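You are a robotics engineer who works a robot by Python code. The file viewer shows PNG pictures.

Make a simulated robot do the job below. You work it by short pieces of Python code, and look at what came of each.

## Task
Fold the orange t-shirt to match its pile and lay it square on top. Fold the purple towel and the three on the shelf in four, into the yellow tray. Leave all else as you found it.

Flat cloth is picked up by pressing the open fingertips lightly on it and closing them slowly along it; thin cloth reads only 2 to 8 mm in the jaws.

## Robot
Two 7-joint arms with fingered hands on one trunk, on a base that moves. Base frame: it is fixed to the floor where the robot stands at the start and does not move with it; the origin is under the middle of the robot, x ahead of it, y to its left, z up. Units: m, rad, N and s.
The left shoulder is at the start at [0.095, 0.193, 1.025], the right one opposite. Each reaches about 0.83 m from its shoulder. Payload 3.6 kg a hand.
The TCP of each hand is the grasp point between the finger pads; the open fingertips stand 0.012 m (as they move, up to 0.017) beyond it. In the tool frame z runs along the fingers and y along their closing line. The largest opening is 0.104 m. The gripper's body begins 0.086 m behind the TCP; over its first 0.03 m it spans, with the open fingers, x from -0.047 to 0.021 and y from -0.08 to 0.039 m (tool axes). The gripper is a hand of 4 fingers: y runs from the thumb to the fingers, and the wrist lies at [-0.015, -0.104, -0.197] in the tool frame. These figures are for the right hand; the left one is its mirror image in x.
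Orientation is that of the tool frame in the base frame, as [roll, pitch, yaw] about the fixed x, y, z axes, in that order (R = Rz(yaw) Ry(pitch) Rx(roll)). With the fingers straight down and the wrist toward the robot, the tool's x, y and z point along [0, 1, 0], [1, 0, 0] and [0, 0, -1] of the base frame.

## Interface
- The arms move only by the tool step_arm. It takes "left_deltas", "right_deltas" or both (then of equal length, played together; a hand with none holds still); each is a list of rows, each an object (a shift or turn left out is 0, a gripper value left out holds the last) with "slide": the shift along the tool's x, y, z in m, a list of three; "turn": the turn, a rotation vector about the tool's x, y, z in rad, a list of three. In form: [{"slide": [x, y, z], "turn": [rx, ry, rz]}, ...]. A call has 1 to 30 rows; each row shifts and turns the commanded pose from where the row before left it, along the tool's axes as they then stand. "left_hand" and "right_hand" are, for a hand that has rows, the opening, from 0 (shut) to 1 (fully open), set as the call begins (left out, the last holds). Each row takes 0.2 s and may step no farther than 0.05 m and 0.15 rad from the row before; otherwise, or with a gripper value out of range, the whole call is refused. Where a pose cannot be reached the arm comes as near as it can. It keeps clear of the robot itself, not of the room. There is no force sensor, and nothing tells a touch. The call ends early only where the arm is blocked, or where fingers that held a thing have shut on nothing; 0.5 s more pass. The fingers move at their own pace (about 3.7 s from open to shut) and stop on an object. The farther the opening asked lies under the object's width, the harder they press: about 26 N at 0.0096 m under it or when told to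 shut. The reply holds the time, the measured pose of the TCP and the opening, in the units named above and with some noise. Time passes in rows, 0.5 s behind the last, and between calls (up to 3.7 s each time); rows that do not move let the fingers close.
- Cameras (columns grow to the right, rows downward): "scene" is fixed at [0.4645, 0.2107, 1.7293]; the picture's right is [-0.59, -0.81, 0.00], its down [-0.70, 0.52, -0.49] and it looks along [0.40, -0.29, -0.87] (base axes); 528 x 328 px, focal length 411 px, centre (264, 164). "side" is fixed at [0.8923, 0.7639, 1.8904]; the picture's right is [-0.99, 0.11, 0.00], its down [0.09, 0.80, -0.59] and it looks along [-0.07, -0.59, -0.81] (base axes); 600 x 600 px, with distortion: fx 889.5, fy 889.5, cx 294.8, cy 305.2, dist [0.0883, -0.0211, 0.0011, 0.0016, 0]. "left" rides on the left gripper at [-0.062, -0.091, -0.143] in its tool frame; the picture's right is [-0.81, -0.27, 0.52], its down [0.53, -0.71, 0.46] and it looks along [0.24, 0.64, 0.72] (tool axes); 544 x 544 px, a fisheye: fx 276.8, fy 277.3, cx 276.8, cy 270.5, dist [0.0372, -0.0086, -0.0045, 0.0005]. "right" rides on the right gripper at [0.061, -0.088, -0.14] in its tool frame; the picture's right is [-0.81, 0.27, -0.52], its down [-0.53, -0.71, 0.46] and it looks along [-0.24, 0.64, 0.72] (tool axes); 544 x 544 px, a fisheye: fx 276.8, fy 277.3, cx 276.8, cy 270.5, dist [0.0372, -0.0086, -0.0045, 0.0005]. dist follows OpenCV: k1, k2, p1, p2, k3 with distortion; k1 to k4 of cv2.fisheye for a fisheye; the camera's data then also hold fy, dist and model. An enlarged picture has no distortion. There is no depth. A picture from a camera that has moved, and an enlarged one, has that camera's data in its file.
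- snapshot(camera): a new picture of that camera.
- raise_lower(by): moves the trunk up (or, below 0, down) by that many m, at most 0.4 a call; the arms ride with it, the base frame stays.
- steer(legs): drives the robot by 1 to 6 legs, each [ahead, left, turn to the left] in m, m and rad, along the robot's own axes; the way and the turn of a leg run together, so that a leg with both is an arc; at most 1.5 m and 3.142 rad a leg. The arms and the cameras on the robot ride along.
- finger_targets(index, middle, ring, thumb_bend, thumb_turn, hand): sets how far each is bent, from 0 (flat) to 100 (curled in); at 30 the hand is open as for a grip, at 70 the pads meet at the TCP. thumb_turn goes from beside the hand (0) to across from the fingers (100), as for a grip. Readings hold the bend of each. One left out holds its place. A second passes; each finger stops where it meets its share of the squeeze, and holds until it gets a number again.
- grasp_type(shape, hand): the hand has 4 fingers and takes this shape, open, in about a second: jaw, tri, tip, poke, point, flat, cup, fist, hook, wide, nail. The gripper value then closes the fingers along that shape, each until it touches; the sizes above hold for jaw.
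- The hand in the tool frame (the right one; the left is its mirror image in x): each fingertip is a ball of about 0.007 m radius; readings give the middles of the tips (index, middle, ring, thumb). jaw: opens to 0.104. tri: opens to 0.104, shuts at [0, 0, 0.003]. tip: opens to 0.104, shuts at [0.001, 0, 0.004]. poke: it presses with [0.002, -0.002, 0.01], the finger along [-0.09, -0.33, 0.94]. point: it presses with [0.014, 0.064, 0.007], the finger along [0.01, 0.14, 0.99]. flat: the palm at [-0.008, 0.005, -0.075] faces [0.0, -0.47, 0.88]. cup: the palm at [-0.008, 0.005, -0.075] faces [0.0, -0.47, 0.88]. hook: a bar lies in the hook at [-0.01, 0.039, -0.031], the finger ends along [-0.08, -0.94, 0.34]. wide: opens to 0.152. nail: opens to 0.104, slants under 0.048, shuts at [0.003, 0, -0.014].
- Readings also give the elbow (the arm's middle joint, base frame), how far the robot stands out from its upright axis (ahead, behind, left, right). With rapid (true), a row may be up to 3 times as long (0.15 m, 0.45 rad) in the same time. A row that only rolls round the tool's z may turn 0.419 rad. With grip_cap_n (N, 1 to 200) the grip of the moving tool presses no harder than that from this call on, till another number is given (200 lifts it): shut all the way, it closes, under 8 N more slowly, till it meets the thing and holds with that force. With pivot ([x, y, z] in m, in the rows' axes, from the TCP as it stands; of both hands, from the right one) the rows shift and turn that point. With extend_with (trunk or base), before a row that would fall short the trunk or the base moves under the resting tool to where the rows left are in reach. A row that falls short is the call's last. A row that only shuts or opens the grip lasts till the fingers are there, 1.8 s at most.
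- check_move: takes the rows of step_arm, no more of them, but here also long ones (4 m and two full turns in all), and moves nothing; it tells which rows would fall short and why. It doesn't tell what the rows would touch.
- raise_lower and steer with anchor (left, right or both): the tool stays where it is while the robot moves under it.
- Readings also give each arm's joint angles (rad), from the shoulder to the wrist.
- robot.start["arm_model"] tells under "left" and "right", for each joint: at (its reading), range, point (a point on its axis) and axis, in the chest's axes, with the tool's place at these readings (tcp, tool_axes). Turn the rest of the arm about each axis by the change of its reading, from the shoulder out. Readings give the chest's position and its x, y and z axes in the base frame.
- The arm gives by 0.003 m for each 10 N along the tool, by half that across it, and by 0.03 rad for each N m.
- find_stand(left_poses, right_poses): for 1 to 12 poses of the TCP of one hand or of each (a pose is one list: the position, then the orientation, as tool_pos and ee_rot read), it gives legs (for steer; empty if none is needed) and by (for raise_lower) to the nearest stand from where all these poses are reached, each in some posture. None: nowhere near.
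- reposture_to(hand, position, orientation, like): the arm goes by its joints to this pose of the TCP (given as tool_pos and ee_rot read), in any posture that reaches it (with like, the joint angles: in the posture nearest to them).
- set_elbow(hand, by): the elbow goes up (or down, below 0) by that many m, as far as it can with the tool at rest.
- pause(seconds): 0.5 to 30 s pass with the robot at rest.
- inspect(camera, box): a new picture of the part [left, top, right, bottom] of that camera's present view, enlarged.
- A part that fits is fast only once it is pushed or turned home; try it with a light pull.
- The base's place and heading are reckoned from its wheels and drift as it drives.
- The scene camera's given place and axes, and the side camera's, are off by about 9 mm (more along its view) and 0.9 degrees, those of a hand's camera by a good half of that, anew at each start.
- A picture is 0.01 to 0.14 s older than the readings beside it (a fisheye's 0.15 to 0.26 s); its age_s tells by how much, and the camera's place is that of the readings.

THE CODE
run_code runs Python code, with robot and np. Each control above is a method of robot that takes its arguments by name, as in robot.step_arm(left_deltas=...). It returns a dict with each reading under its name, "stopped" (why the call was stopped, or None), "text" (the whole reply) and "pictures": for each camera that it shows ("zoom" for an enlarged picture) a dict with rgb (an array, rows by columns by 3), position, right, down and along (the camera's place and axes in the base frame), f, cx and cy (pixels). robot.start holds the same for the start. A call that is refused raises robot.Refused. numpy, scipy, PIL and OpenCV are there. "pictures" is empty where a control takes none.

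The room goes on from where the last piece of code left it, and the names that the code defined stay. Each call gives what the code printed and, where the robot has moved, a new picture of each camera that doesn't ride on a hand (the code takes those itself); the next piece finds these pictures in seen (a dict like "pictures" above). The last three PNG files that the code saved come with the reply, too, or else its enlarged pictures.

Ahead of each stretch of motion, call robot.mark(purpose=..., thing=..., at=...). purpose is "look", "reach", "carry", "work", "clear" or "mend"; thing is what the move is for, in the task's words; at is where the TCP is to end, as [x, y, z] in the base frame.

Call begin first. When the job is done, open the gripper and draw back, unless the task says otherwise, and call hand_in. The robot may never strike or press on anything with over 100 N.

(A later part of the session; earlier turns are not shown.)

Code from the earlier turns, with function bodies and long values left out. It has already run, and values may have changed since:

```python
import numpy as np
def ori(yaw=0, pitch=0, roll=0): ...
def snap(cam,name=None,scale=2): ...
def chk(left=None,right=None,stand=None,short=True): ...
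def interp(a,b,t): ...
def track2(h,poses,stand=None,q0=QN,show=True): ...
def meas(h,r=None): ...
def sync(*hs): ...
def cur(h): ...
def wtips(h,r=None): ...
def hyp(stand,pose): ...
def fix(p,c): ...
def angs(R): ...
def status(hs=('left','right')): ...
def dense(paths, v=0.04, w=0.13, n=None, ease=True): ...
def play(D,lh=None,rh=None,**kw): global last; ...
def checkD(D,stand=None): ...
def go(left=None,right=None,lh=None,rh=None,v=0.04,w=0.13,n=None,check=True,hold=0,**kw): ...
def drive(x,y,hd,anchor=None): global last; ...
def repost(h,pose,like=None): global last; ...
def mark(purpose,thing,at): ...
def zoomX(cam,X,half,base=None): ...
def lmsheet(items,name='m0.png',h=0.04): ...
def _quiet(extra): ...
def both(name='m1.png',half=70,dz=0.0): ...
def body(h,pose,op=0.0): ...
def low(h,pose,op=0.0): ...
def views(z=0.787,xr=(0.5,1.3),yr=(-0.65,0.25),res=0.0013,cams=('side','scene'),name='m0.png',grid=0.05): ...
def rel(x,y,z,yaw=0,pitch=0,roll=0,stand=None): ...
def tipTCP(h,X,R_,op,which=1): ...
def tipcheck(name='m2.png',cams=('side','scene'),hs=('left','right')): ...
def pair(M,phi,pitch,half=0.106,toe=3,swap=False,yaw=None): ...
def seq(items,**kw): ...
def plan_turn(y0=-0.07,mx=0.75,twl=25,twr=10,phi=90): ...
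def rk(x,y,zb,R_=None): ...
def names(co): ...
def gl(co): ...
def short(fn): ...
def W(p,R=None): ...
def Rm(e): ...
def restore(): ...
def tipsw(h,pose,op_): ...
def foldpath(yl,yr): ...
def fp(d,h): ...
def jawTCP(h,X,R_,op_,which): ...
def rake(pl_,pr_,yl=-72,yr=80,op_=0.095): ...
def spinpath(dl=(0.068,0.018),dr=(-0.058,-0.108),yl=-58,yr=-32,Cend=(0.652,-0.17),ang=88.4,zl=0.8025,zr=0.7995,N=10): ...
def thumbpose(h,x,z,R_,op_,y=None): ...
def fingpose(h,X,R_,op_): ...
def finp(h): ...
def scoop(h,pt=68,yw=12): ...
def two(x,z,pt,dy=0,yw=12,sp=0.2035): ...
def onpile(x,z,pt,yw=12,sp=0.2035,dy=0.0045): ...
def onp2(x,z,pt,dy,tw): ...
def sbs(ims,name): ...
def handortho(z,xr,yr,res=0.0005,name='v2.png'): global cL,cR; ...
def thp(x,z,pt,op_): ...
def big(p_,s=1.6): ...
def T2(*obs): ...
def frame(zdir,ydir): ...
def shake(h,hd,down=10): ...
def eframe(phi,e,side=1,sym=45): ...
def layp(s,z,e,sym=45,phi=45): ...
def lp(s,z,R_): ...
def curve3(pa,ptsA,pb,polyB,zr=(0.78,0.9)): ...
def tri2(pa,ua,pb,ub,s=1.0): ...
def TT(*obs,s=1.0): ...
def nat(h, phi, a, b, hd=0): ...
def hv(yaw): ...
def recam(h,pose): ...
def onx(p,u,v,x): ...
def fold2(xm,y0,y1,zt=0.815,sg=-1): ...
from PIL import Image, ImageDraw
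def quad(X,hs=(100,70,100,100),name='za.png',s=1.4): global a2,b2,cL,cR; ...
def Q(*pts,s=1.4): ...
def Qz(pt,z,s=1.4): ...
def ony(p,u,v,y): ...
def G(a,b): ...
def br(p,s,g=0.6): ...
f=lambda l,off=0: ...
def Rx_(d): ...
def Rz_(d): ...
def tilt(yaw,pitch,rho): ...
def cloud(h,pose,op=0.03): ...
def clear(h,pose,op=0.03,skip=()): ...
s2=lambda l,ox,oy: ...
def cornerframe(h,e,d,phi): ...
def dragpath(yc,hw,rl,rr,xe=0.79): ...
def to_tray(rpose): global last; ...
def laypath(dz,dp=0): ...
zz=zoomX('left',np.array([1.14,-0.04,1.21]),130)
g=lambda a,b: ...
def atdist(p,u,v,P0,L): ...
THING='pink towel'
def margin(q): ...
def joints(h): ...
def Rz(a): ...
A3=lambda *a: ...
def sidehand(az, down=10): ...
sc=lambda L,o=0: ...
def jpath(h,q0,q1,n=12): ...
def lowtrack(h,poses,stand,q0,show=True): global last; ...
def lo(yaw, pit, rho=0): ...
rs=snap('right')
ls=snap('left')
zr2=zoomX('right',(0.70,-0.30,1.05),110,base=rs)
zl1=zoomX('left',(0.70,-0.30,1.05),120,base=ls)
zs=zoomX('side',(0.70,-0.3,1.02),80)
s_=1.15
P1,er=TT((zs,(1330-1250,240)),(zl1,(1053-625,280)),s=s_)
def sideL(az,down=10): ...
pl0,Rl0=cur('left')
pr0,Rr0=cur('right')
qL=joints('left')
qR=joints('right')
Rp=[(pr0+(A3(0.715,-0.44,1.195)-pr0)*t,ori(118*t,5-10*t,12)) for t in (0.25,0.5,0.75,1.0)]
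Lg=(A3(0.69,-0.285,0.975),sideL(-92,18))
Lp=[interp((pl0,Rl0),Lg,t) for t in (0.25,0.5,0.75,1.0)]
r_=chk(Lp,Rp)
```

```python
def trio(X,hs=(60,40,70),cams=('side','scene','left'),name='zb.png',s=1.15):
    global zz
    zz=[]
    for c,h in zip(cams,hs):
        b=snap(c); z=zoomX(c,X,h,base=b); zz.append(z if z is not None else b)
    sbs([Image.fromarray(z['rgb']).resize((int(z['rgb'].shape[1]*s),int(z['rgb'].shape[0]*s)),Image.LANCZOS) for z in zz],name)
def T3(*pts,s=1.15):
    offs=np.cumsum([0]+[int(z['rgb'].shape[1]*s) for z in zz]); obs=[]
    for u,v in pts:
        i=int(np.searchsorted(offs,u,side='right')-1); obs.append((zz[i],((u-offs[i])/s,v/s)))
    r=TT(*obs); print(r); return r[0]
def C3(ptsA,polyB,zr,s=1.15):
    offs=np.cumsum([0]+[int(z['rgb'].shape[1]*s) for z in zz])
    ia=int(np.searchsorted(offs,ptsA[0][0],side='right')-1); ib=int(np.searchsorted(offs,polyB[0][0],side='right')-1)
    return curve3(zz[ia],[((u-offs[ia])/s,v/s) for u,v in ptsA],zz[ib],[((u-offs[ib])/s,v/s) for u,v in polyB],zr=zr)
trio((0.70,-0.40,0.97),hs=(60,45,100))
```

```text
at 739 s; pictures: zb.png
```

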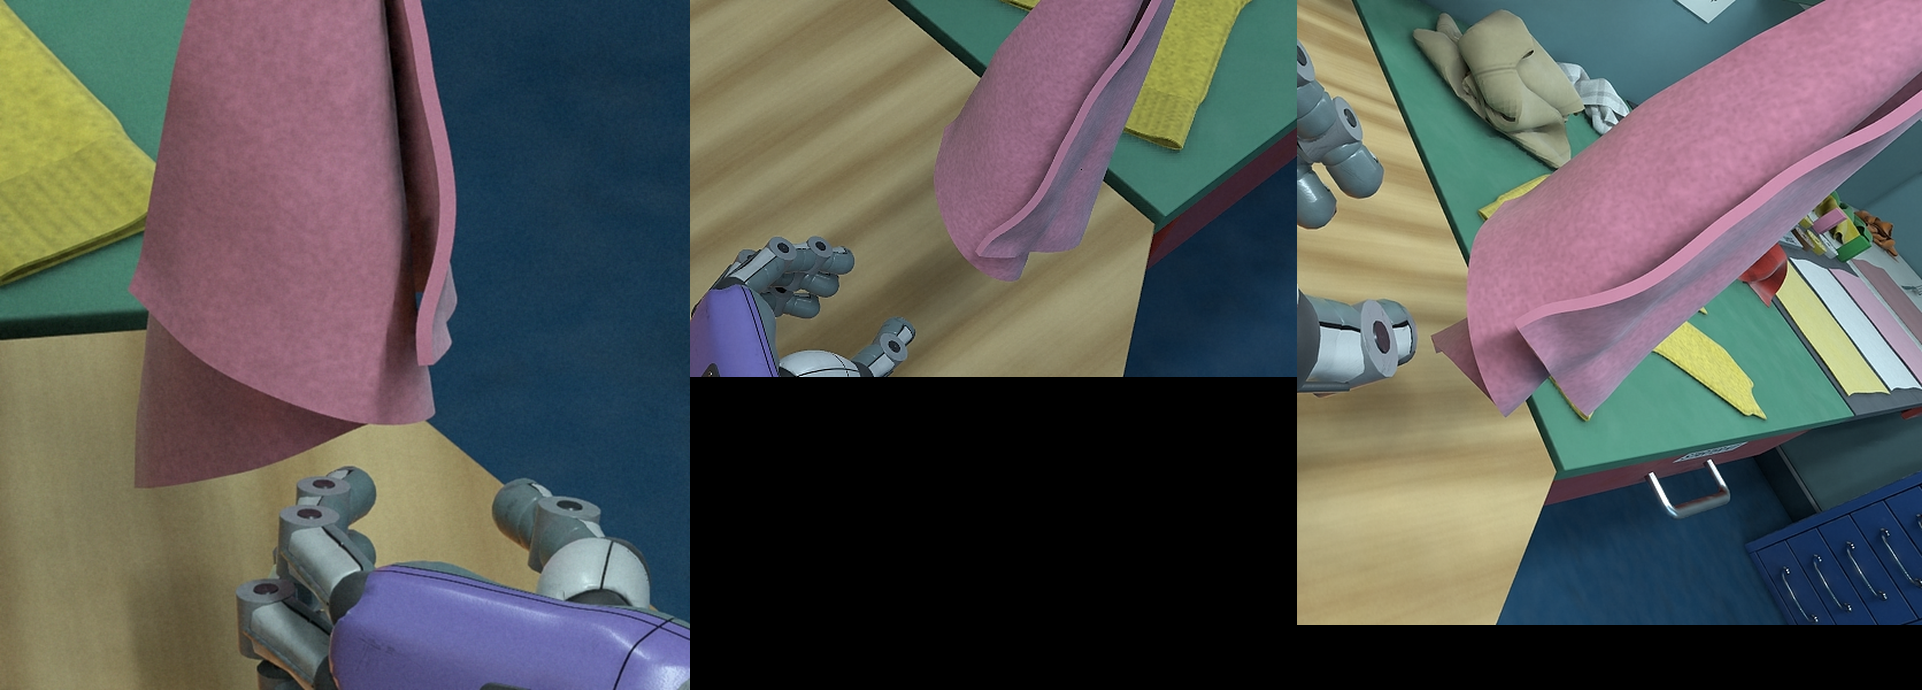

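```python
P1=T3((425,365),(980,253),(1519,325))
e_=C3([(424,335),(436,280),(447,220),(442,150)],[(1519,325),(1560,303),(1620,288),(1680,255),(1740,210),(1810,165),(1920,100)],(0.9,1.15))
b_=C3([(1535,350),(1555,380),(1575,405),(1590,420)],[(982,257),(1000,258),(1030,254),(1060,251),(1080,248)],(0.85,1.0))
print('fold behind'); fb=C3([(250,382),(300,405),(350,421),(400,424),(432,414)],[(1467,310),(1472,350),(1487,388),(1505,415)],(0.85,1.0))
```

```text
(array([ 0.6812, -0.3736,  0.9577]), array([0.4, 0.3, 0.7]))
(np.float64(368.69565217391306), 291.304347826087) [ 0.6814 -0.3782  0.964 ] 0.0
(np.float64(379.13043478260875), 243.47826086956525) [ 0.6787 -0.38    0.981 ] 0.5
(np.float64(388.69565217391306), 191.30434782608697) [ 0.6756 -0.3862  0.996 ] 0.3
(np.float64(384.34782608695656), 130.43478260869566) [ 0.6767 -0.3948  1.0125] 0.3
(np.float64(206.95652173913044), 304.34782608695656) [ 0.6736 -0.383   0.954 ] 0.1
(np.float64(224.34782608695653), 330.4347826086957) [ 0.669  -0.4107  0.939 ] 0.0
(np.float64(241.73913043478262), 352.1739130434783) [ 0.6634 -0.4359  0.927 ] 0.1
(np.float64(254.7826086956522), 365.21739130434787) [ 0.6577 -0.4457  0.9245] 3.4
fold behind
(np.float64(217.3913043478261), 332.1739130434783) [ 0.7213 -0.4363  0.904 ] 14.6
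(np.float64(260.8695652173913), 352.1739130434783) [ 0.6979 -0.4898  0.85  ] 1.0
(np.float64(304.34782608695656), 366.0869565217392) [ 0.6919 -0.4317  0.891 ] 0.0
(np.float64(347.82608695652175), 368.69565217391306) [ 0.6821 -0.4025  0.913 ] 0.0
(np.float64(375.6521739130435), 360.0) [ 0.6716 -0.4095  0.91  ] 0.1
at 739 s; pictures: none, as the robot has not moved
```

```python
e1=A3(-0.08,-0.32,0.94); d1=A3(-0.2,-0.87,-0.42)
Rg,b_,_c=cornerframe('left',e1,d1,10)
pg=P1+0.0195*b_+A3(-0.002,0,0)
Lp=[(pg-0.04*Rg[:,2],Rg),(pg,Rg)]
r_=chk(Lp,None); print(r_,angs(Rg),pg); a_=track2('left',Lp,None,joints('left'))
if r_.startswith('every'):
    mark('reach',THING,[float(x) for x in pg])
    ok=go(left=Lp,v=0.02,w=0.08)
    if ok: ok=go(left=[(pg,Rg)],lh=0.0,n=7)
    status(['left'])
    trio(pg,hs=(40,25,60))
```

```text
every row is in reach [-13.10092008   0.32818925 -77.73488481] [ 0.67508137 -0.39110702  0.965236  ]
left [ 0.68 -0.35  0.97] err 0.000 [ 1.    0.68 -1.54  1.47  0.34  0.36  2.06] elbow [0.45 0.05 1.14] wrist [ 0.63 -0.14  1.  ]
left [ 0.68 -0.39  0.97] err 0.000 [ 1.    0.6  -1.57  1.47  0.51  0.3   1.87] elbow [0.46 0.02 1.13] wrist [ 0.62 -0.18  0.99]
t 744.0 stopped None stand [ 0.247 -0.324  0.057] trunk [-0.532, 0.004]
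  left [ 0.6752 -0.3911  0.968 ] [-13.2   0.5 -77.9] err [0.1 0.  2.8] open 0.0 bend [71.0, 74.0, 72.0, 70.0, 100.0] tipz [0.9681 0.9523 0.9341 0.9602] q [ 0.84  0.59 -1.32  1.47 -0.12  0.28  2.37] elb [0.44 0.02 1.1 ]
at 744 s; pictures: scene, side, zb.png
```

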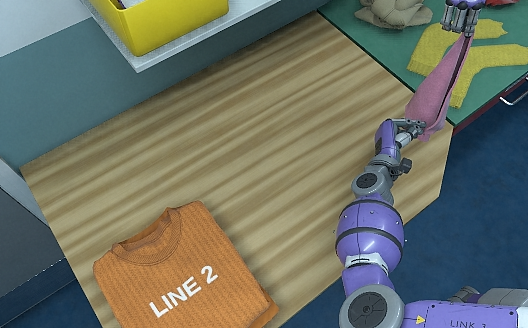

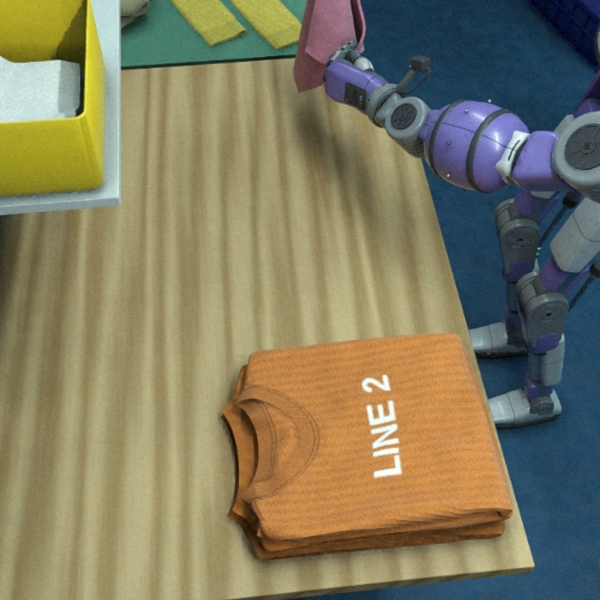

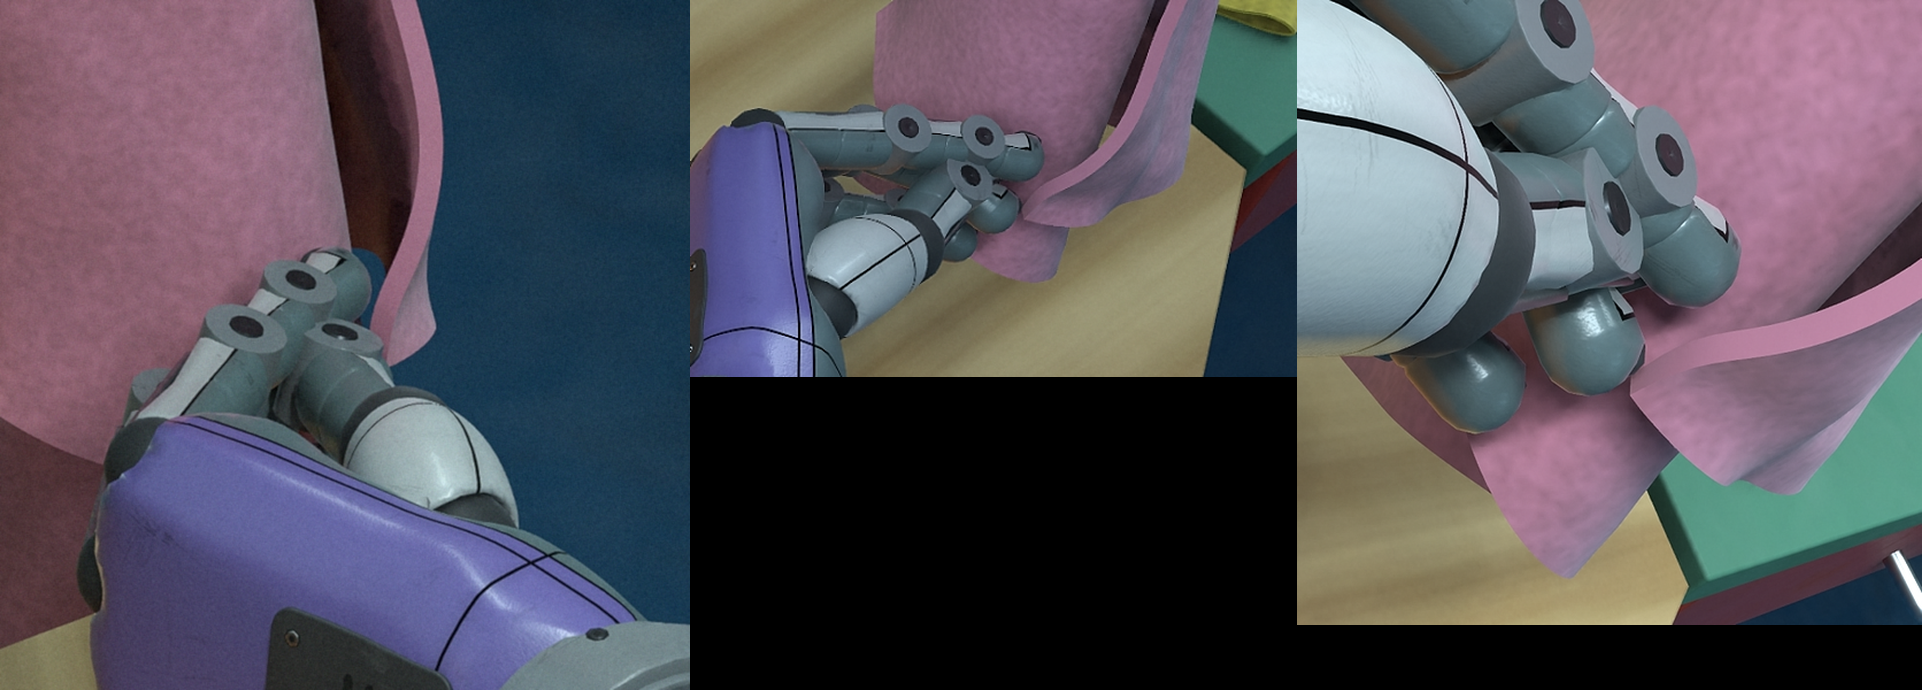

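```python
Rg=sideL(-90,36)
pb=A3(0.676,-0.355,0.988)
mark('mend',THING,[float(x) for x in pg])
print(chk([(pb,Rg)],None))
ok=go(left=[(pb,Rg)],lh=0.22,n=6); status(['left'])
```

```text
every row is in reach
t 746.3 stopped None stand [ 0.247 -0.324  0.057] trunk [-0.532, 0.004]
  left [ 0.676  -0.3551  0.9901] [ -0.2   0.1 -54.2] err [ 0.  -0.1  2.1] open 0.0223 bend [58.0, 60.0, 61.0, 58.0, 100.0] tipz [0.9855 0.9692 0.9613 0.9805] q [ 1.23  0.76 -1.72  1.93 -0.02 -0.46  2.41] elb [0.47 0.07 1.19]
at 746 s; pictures: scene, side
```

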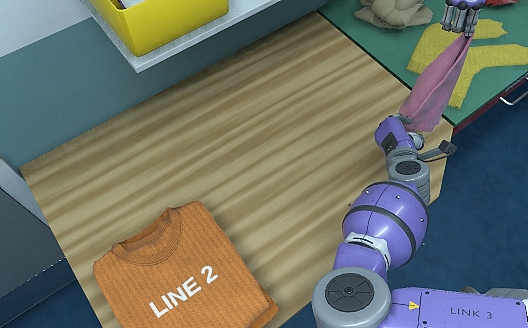

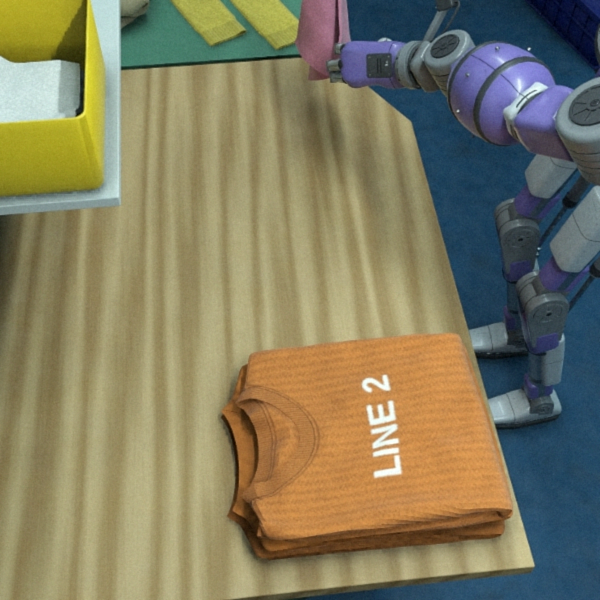

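```python
trio(P1,hs=(40,25,70))
```

```text
at 748 s; pictures: zb.png
```

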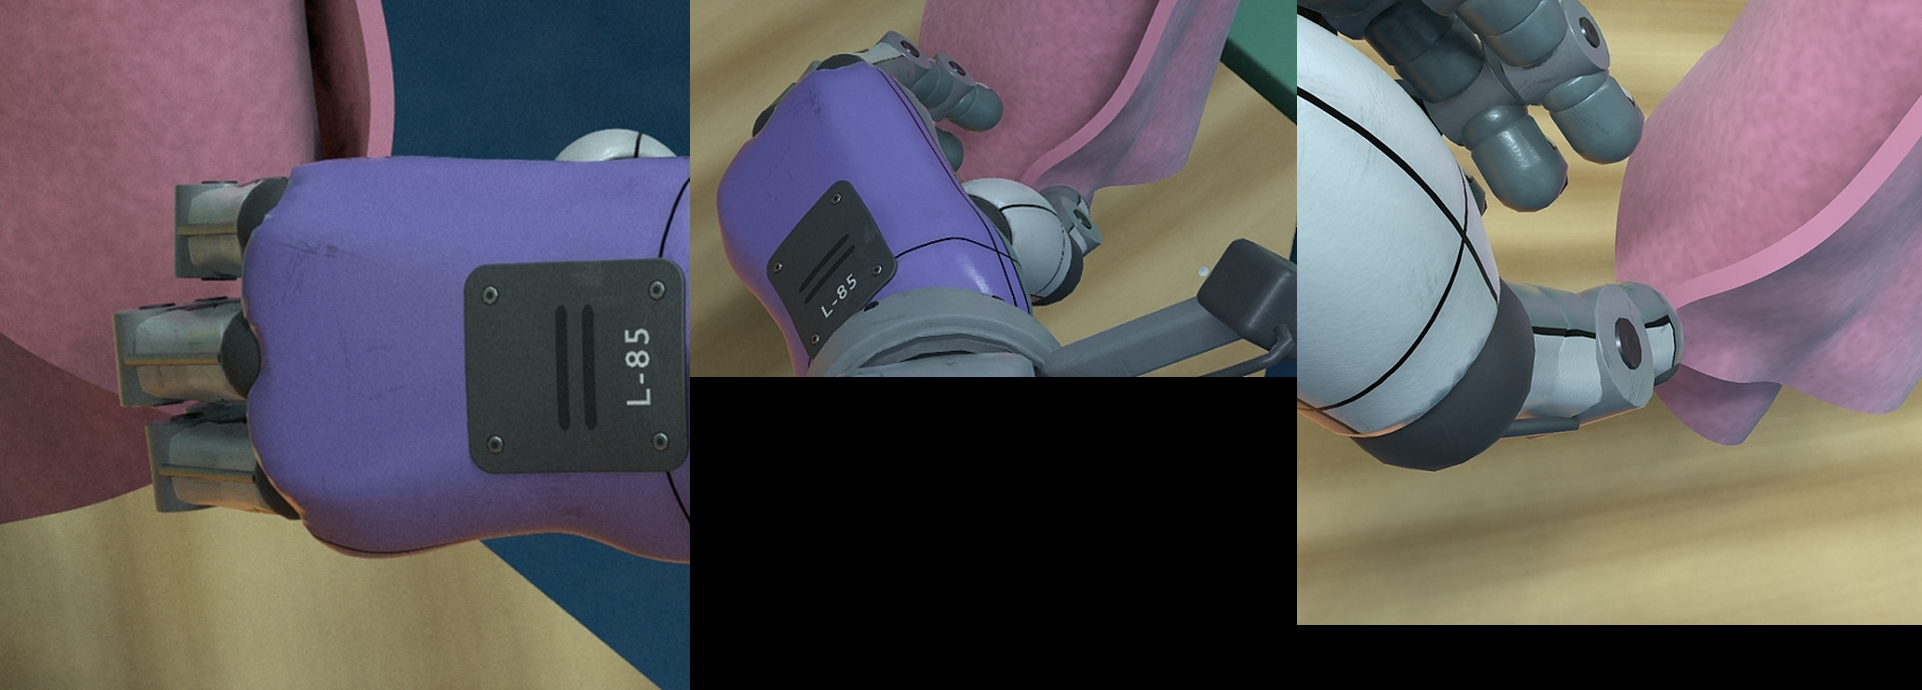

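```python
e_=C3([(1028,174),(1060,150),(1100,118),(1130,80),(1165,10)],[(1660,300),(1690,288),(1740,270),(1790,240),(1840,200),(1900,140),(1920,120)],(0.92,1.1))
e2=C3([(379,150),(382,90),(372,20)],[(1660,300),(1690,288),(1740,270),(1790,240),(1840,200),(1900,140),(1920,120)],(0.92,1.1))
b_=C3([(1685,366),(1720,380),(1780,384),(1830,403),(1885,413)],[(1060,200),(1100,187),(1150,183),(1185,170)],(0.85,1.0))
pl,Rl=meas('left')
for x in e_: print(np.round(Rl.T@(x-pl),4))
print(np.round(wtips('left'),4))
```

```text
(np.float64(293.9130434782609), 151.30434782608697) [ 0.6831 -0.3916  0.949 ] 0.1
(np.float64(321.7391304347826), 130.43478260869566) [ 0.6803 -0.3972  0.96  ] 0.1
(np.float64(356.5217391304348), 102.60869565217392) [ 0.6758 -0.4002  0.979 ] 0.0
(np.float64(382.60869565217394), 69.56521739130436) [ 0.6755 -0.4048  0.9945] 0.2
(np.float64(413.0434782608696), 8.695652173913045) [ 0.6828 -0.4212  1.007 ] 10.5
(np.float64(329.5652173913044), 130.43478260869566) [ 0.6731 -0.3966  0.9835] 0.2
(np.float64(332.1739130434783), 78.26086956521739) [ 0.6727 -0.3996  0.9945] 0.3
(np.float64(323.47826086956525), 17.39130434782609) [ 0.6745 -0.4049  1.006 ] 0.6
(np.float64(337.3913043478261), 318.26086956521743) [ 0.668  -0.3887  0.948 ] 12.6
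(np.float64(367.82608695652175), 330.4347826086957) [ 0.6781 -0.4157  0.9155] 6.7
(np.float64(420.00000000000006), 333.9130434782609) [ 0.6777 -0.4353  0.9095] 0.0
(np.float64(463.47826086956525), 350.4347826086957) [ 0.6698 -0.4442  0.9135] 0.0
(np.float64(511.304347826087), 359.13043478260875) [ 0.6645 -0.4566  0.916 ] 0.0
[0.012  0.0072 0.0536]
[-0.0002  0.0044  0.0518]
[-0.0174 -0.      0.0431]
[-0.0326 -0.0003  0.0377]
[-0.0524  0.0071  0.0438]
[[ 0.6962 -0.3653  0.9925]
 [ 0.6949 -0.3515  0.9762]
 [ 0.6952 -0.3395  0.9683]
 [ 0.6547 -0.3548  0.9875]]
at 748 s; pictures: none, as the robot has not moved
```

```python
trio(A3(0.715,-0.44,1.185),hs=(40,22,40),cams=('right','scene','left'),name='za.png')
trio(P1,hs=(40,25,70))
```

```text
at 751 s; pictures: za.png, zb.png
```

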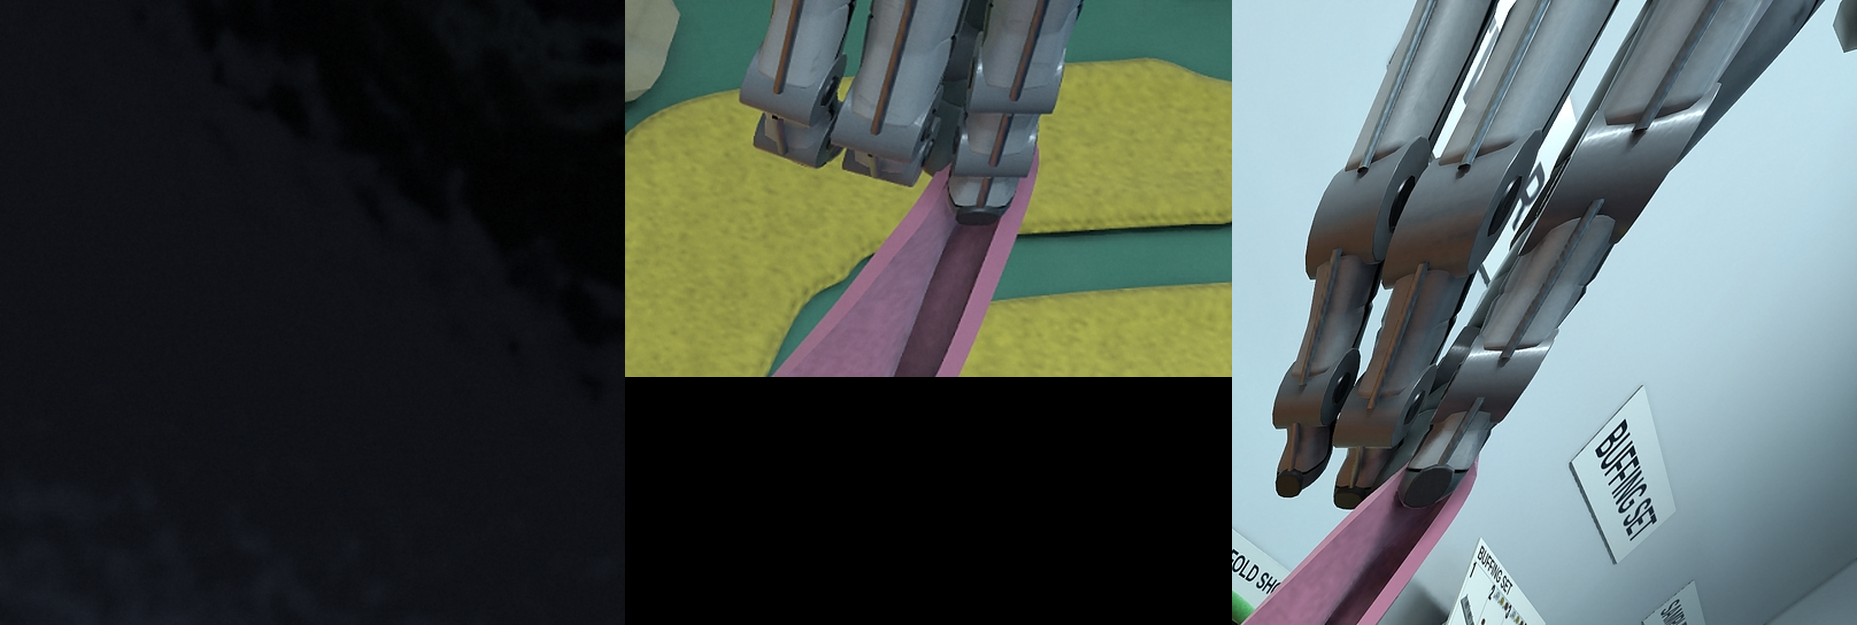

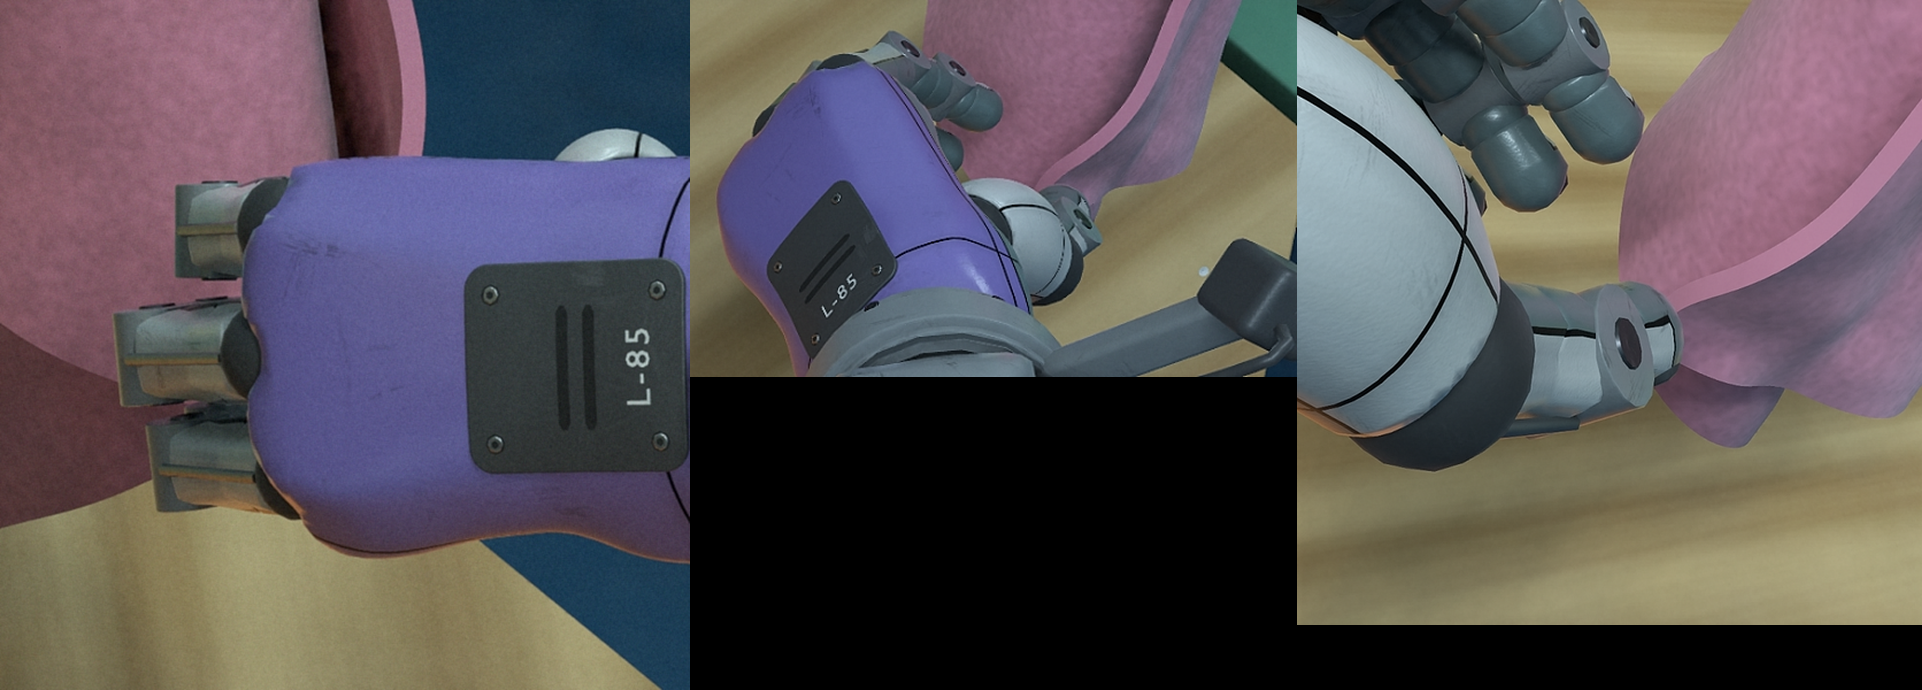

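```python
e_=C3([(1042,183),(1075,155),(1110,118)],[(1660,310),(1700,295),(1750,275),(1800,245),(1850,200),(1920,128)],(0.92,1.1))
pg=A3(0.677,-0.407,0.956)
ok=go(left=[(pg,Rg)],n=5)
if ok: ok=go(left=[(pg,Rg)],lh=0.0,n=6)
status(['left'])
trio(pg,hs=(40,25,60))
```

```text
(np.float64(306.0869565217392), 159.13043478260872) [ 0.6754 -0.3844  0.9595] 0.0
(np.float64(334.7826086956522), 134.7826086956522) [ 0.6738 -0.392   0.9695] 0.3
(np.float64(365.21739130434787), 102.60869565217392) [ 0.6734 -0.4006  0.9815] 0.1
t 755.7 stopped None stand [ 0.247 -0.324  0.057] trunk [-0.532, 0.004]
  left [ 0.6771 -0.407   0.9591] [ -0.3   0.1 -54.3] err [0.1 0.  3.1] open 0.0 bend [69.0, 71.0, 72.0, 70.0, 100.0] tipz [0.9554 0.9403 0.9295 0.9481] q [ 1.14  0.59 -1.7   1.8  -0.09 -0.5   2.44] elb [0.48 0.02 1.16]
at 756 s; pictures: scene, side, zb.png
```

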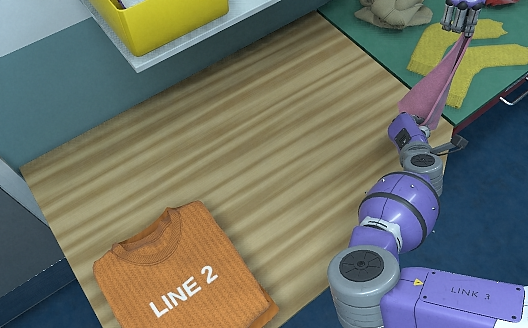

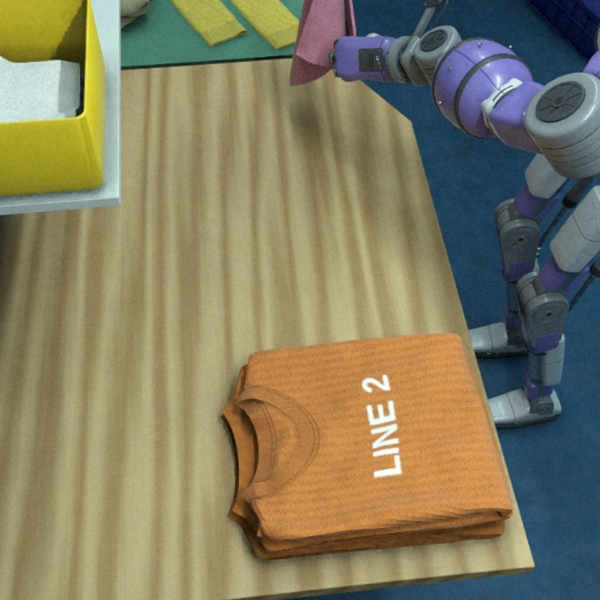

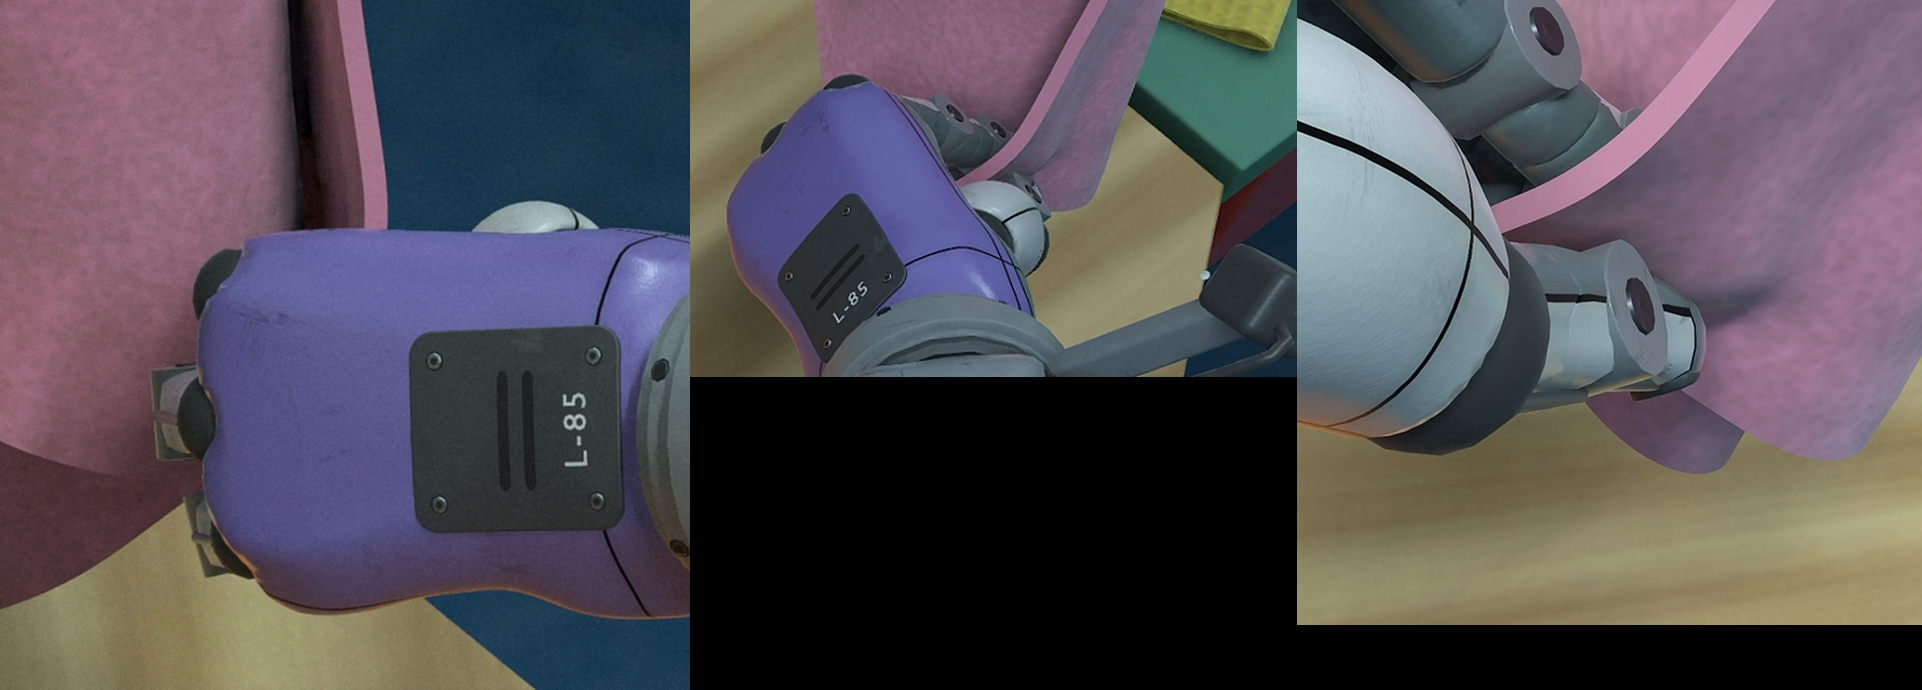

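```python
pl0,Rl0=cur('left'); pr0,Rr0=cur('right'); qL=joints('left'); qR=joints('right')
Le=(A3(0.69,-0.208,1.17),ori(0,5,3)); Re=(A3(0.69,-0.433,1.17),ori(0,5,12))
Lp=[];Rp=[]
v0=pl0-pr0; v1=Le[0]-Re[0]; a0=v0/np.linalg.norm(v0); a1=v1/np.linalg.norm(v1); om=np.arccos(a0@a1)
for t in np.linspace(0,1,7)[1:]:
    r_=(pr0+(Re[0]-pr0)*t,ori(118*(1-t),-5+10*t,12))
    u_=(np.sin((1-t)*om)*a0+np.sin(t*om)*a1)/np.sin(om); rad=0.225+(np.linalg.norm(v0)-0.225)*max(0,1-3*t)
    Rp.append(r_); Lp.append((r_[0]+rad*u_,interp((pl0,Rl0),Le,t)[1]))
r_=chk(Lp,Rp); print(r_)
if r_.startswith('every'):
    mark('work',THING,[0.69,-0.208,1.17])
    ok=go(left=Lp,right=Rp,v=0.028,w=0.12); status()
    rs=snap('right'); ls=snap('left')
    sbs([Image.fromarray(ls['rgb']).resize((900,900)),Image.fromarray(rs['rgb']).resize((900,900))],'zc.png')
```

```text
every row is in reach
t 762.6 stopped None stand [ 0.247 -0.324  0.057] trunk [-0.532, 0.004]
  left [ 0.6892 -0.2073  1.172 ] [-0.   5.   2.8] err [-0.8  0.7  2. ] open 0.0 bend [68.0, 71.0, 72.0, 70.0, 100.0] tipz [1.1602 1.1614 1.1662 1.1619] q [ 2.29  0.73 -2.05  2.19  1.11 -1.22  1.56] elb [0.47 0.06 1.44]
  right [ 0.6899 -0.4336  1.1701] [-0.3  5.1 12.3] err [-0.1 -0.6  0.1] open 0.0 bend [68.0, 73.0, 72.0, 70.0, 100.0] tipz [1.1608 1.1587 1.1561 1.1593] q [ 1.63  0.96 -1.33  2.22  0.99 -1.34  1.36] elb [ 0.46 -0.75  1.3 ]
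at 763 s; pictures: scene, side, zc.png
```

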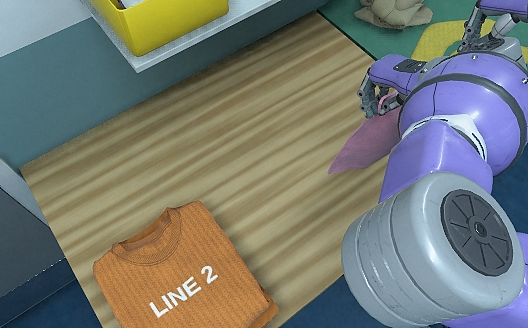

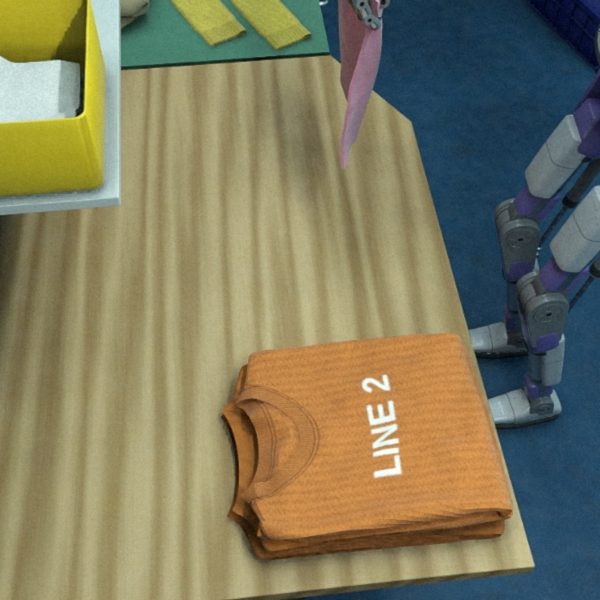

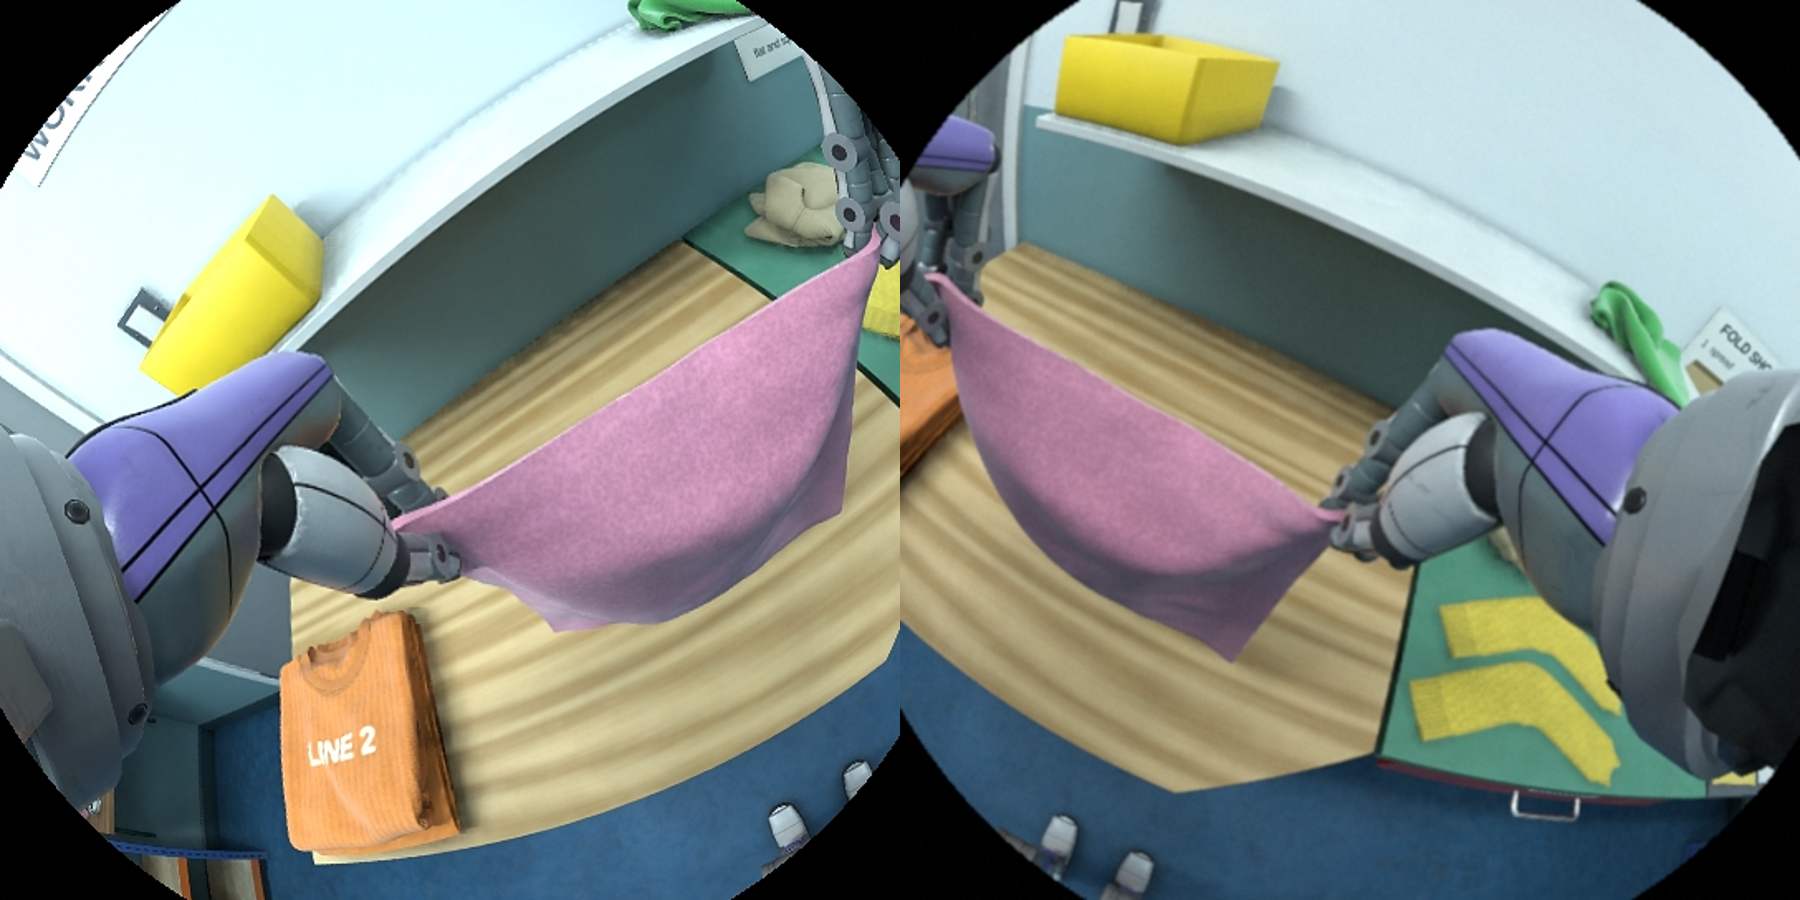

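```python
mark('work',THING,[0.79,-0.25,0.885])
drive(0.08,-0.25,0)
last=robot.raise_lower(by=-0.18); sync('left'); sync('right'); status()
yc=-0.25; hw=0.117
L,Rr=dragpath(yc,hw,3,12,xe=0.787)
L=[(p_+A3(-0.006*min(i,2),0,-0.016 if i<2 else -0.012),R_) for i,(p_,R_) in enumerate(L)]
r_=chk(L,Rr); print(r_)
if r_.startswith('every'):
    ok=go(left=L,right=Rr,v=0.025); status()
```

```text
t 767.8 stopped None stand [ 0.082 -0.246 -0.115] trunk [-0.352, 0.184]
  left [ 0.5256 -0.1339  0.993 ] [-0.2  4.9  2.8] err [0. 0. 0.] open 0.0 bend [68.0, 71.0, 72.0, 70.0, 100.0] tipz [0.9804 0.9824 0.9872 0.9829] q [ 1.92  0.78 -1.09  2.44  0.97 -1.91  1.38] elb [0.4  0.14 1.08]
  right [ 0.5267 -0.3605  0.991 ] [-0.5  5.1 12.1] err [0. 0. 0.] open 0.0 bend [68.0, 73.0, 72.0, 70.0, 100.0] tipz [0.9816 0.9796 0.9771 0.9802] q [ 1.55  0.82 -0.69  2.48  0.92 -1.8   1.29] elb [ 0.36 -0.66  1.01]
every row is in reach
t 771.3 stopped None stand [ 0.082 -0.246 -0.115] trunk [-0.352, 0.184]
  left [ 0.7753 -0.1324  0.8726] [ 0.  -9.8  3. ] err [ 0.3  0.6 -0.4] open 0.0 bend [68.0, 71.0, 72.0, 70.0, 100.0] tipz [0.8592 0.8614 0.867  0.8638] q [ 1.92  0.35 -1.28  1.04  0.97 -1.31  0.66] elb [0.46 0.02 1.07]
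  right [ 0.7865 -0.3656  0.8845] [ 0.2 -9.9 12.1] err [-0.5  1.4 -0.5] open 0.0 bend [68.0, 73.0, 72.0, 70.0, 100.0] tipz [0.8741 0.8739 0.8709 0.8745] q [ 1.76  0.33 -0.84  0.99  0.88 -1.33  0.52] elb [ 0.45 -0.52  1.03]
at 771 s; pictures: scene, side
```

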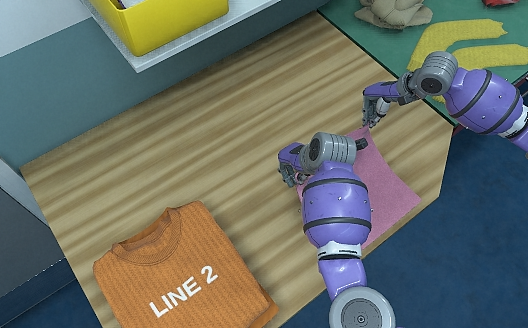

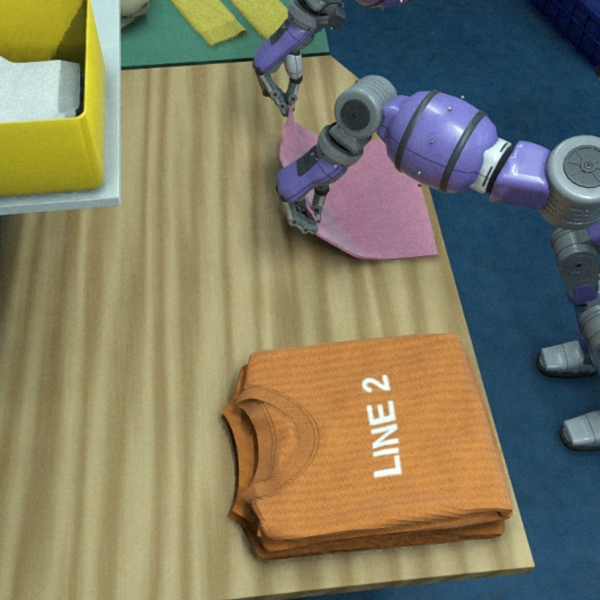

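```python
ls=snap('left'); rs=snap('right')
quad((0.66,-0.25,0.80),hs=(130,90,170,170),name='za.png')
trio(meas('left')[0]+A3(0,0,0.005),hs=(30,22,45),cams=('side','scene','left'),name='zc.png'); zzL=zz
trio(meas('right')[0],hs=(25,16,45),cams=('side','scene','right'),name='zb.png'); zzR=zz
```

```text
at 772 s; pictures: za.png, zc.png, zb.png
```

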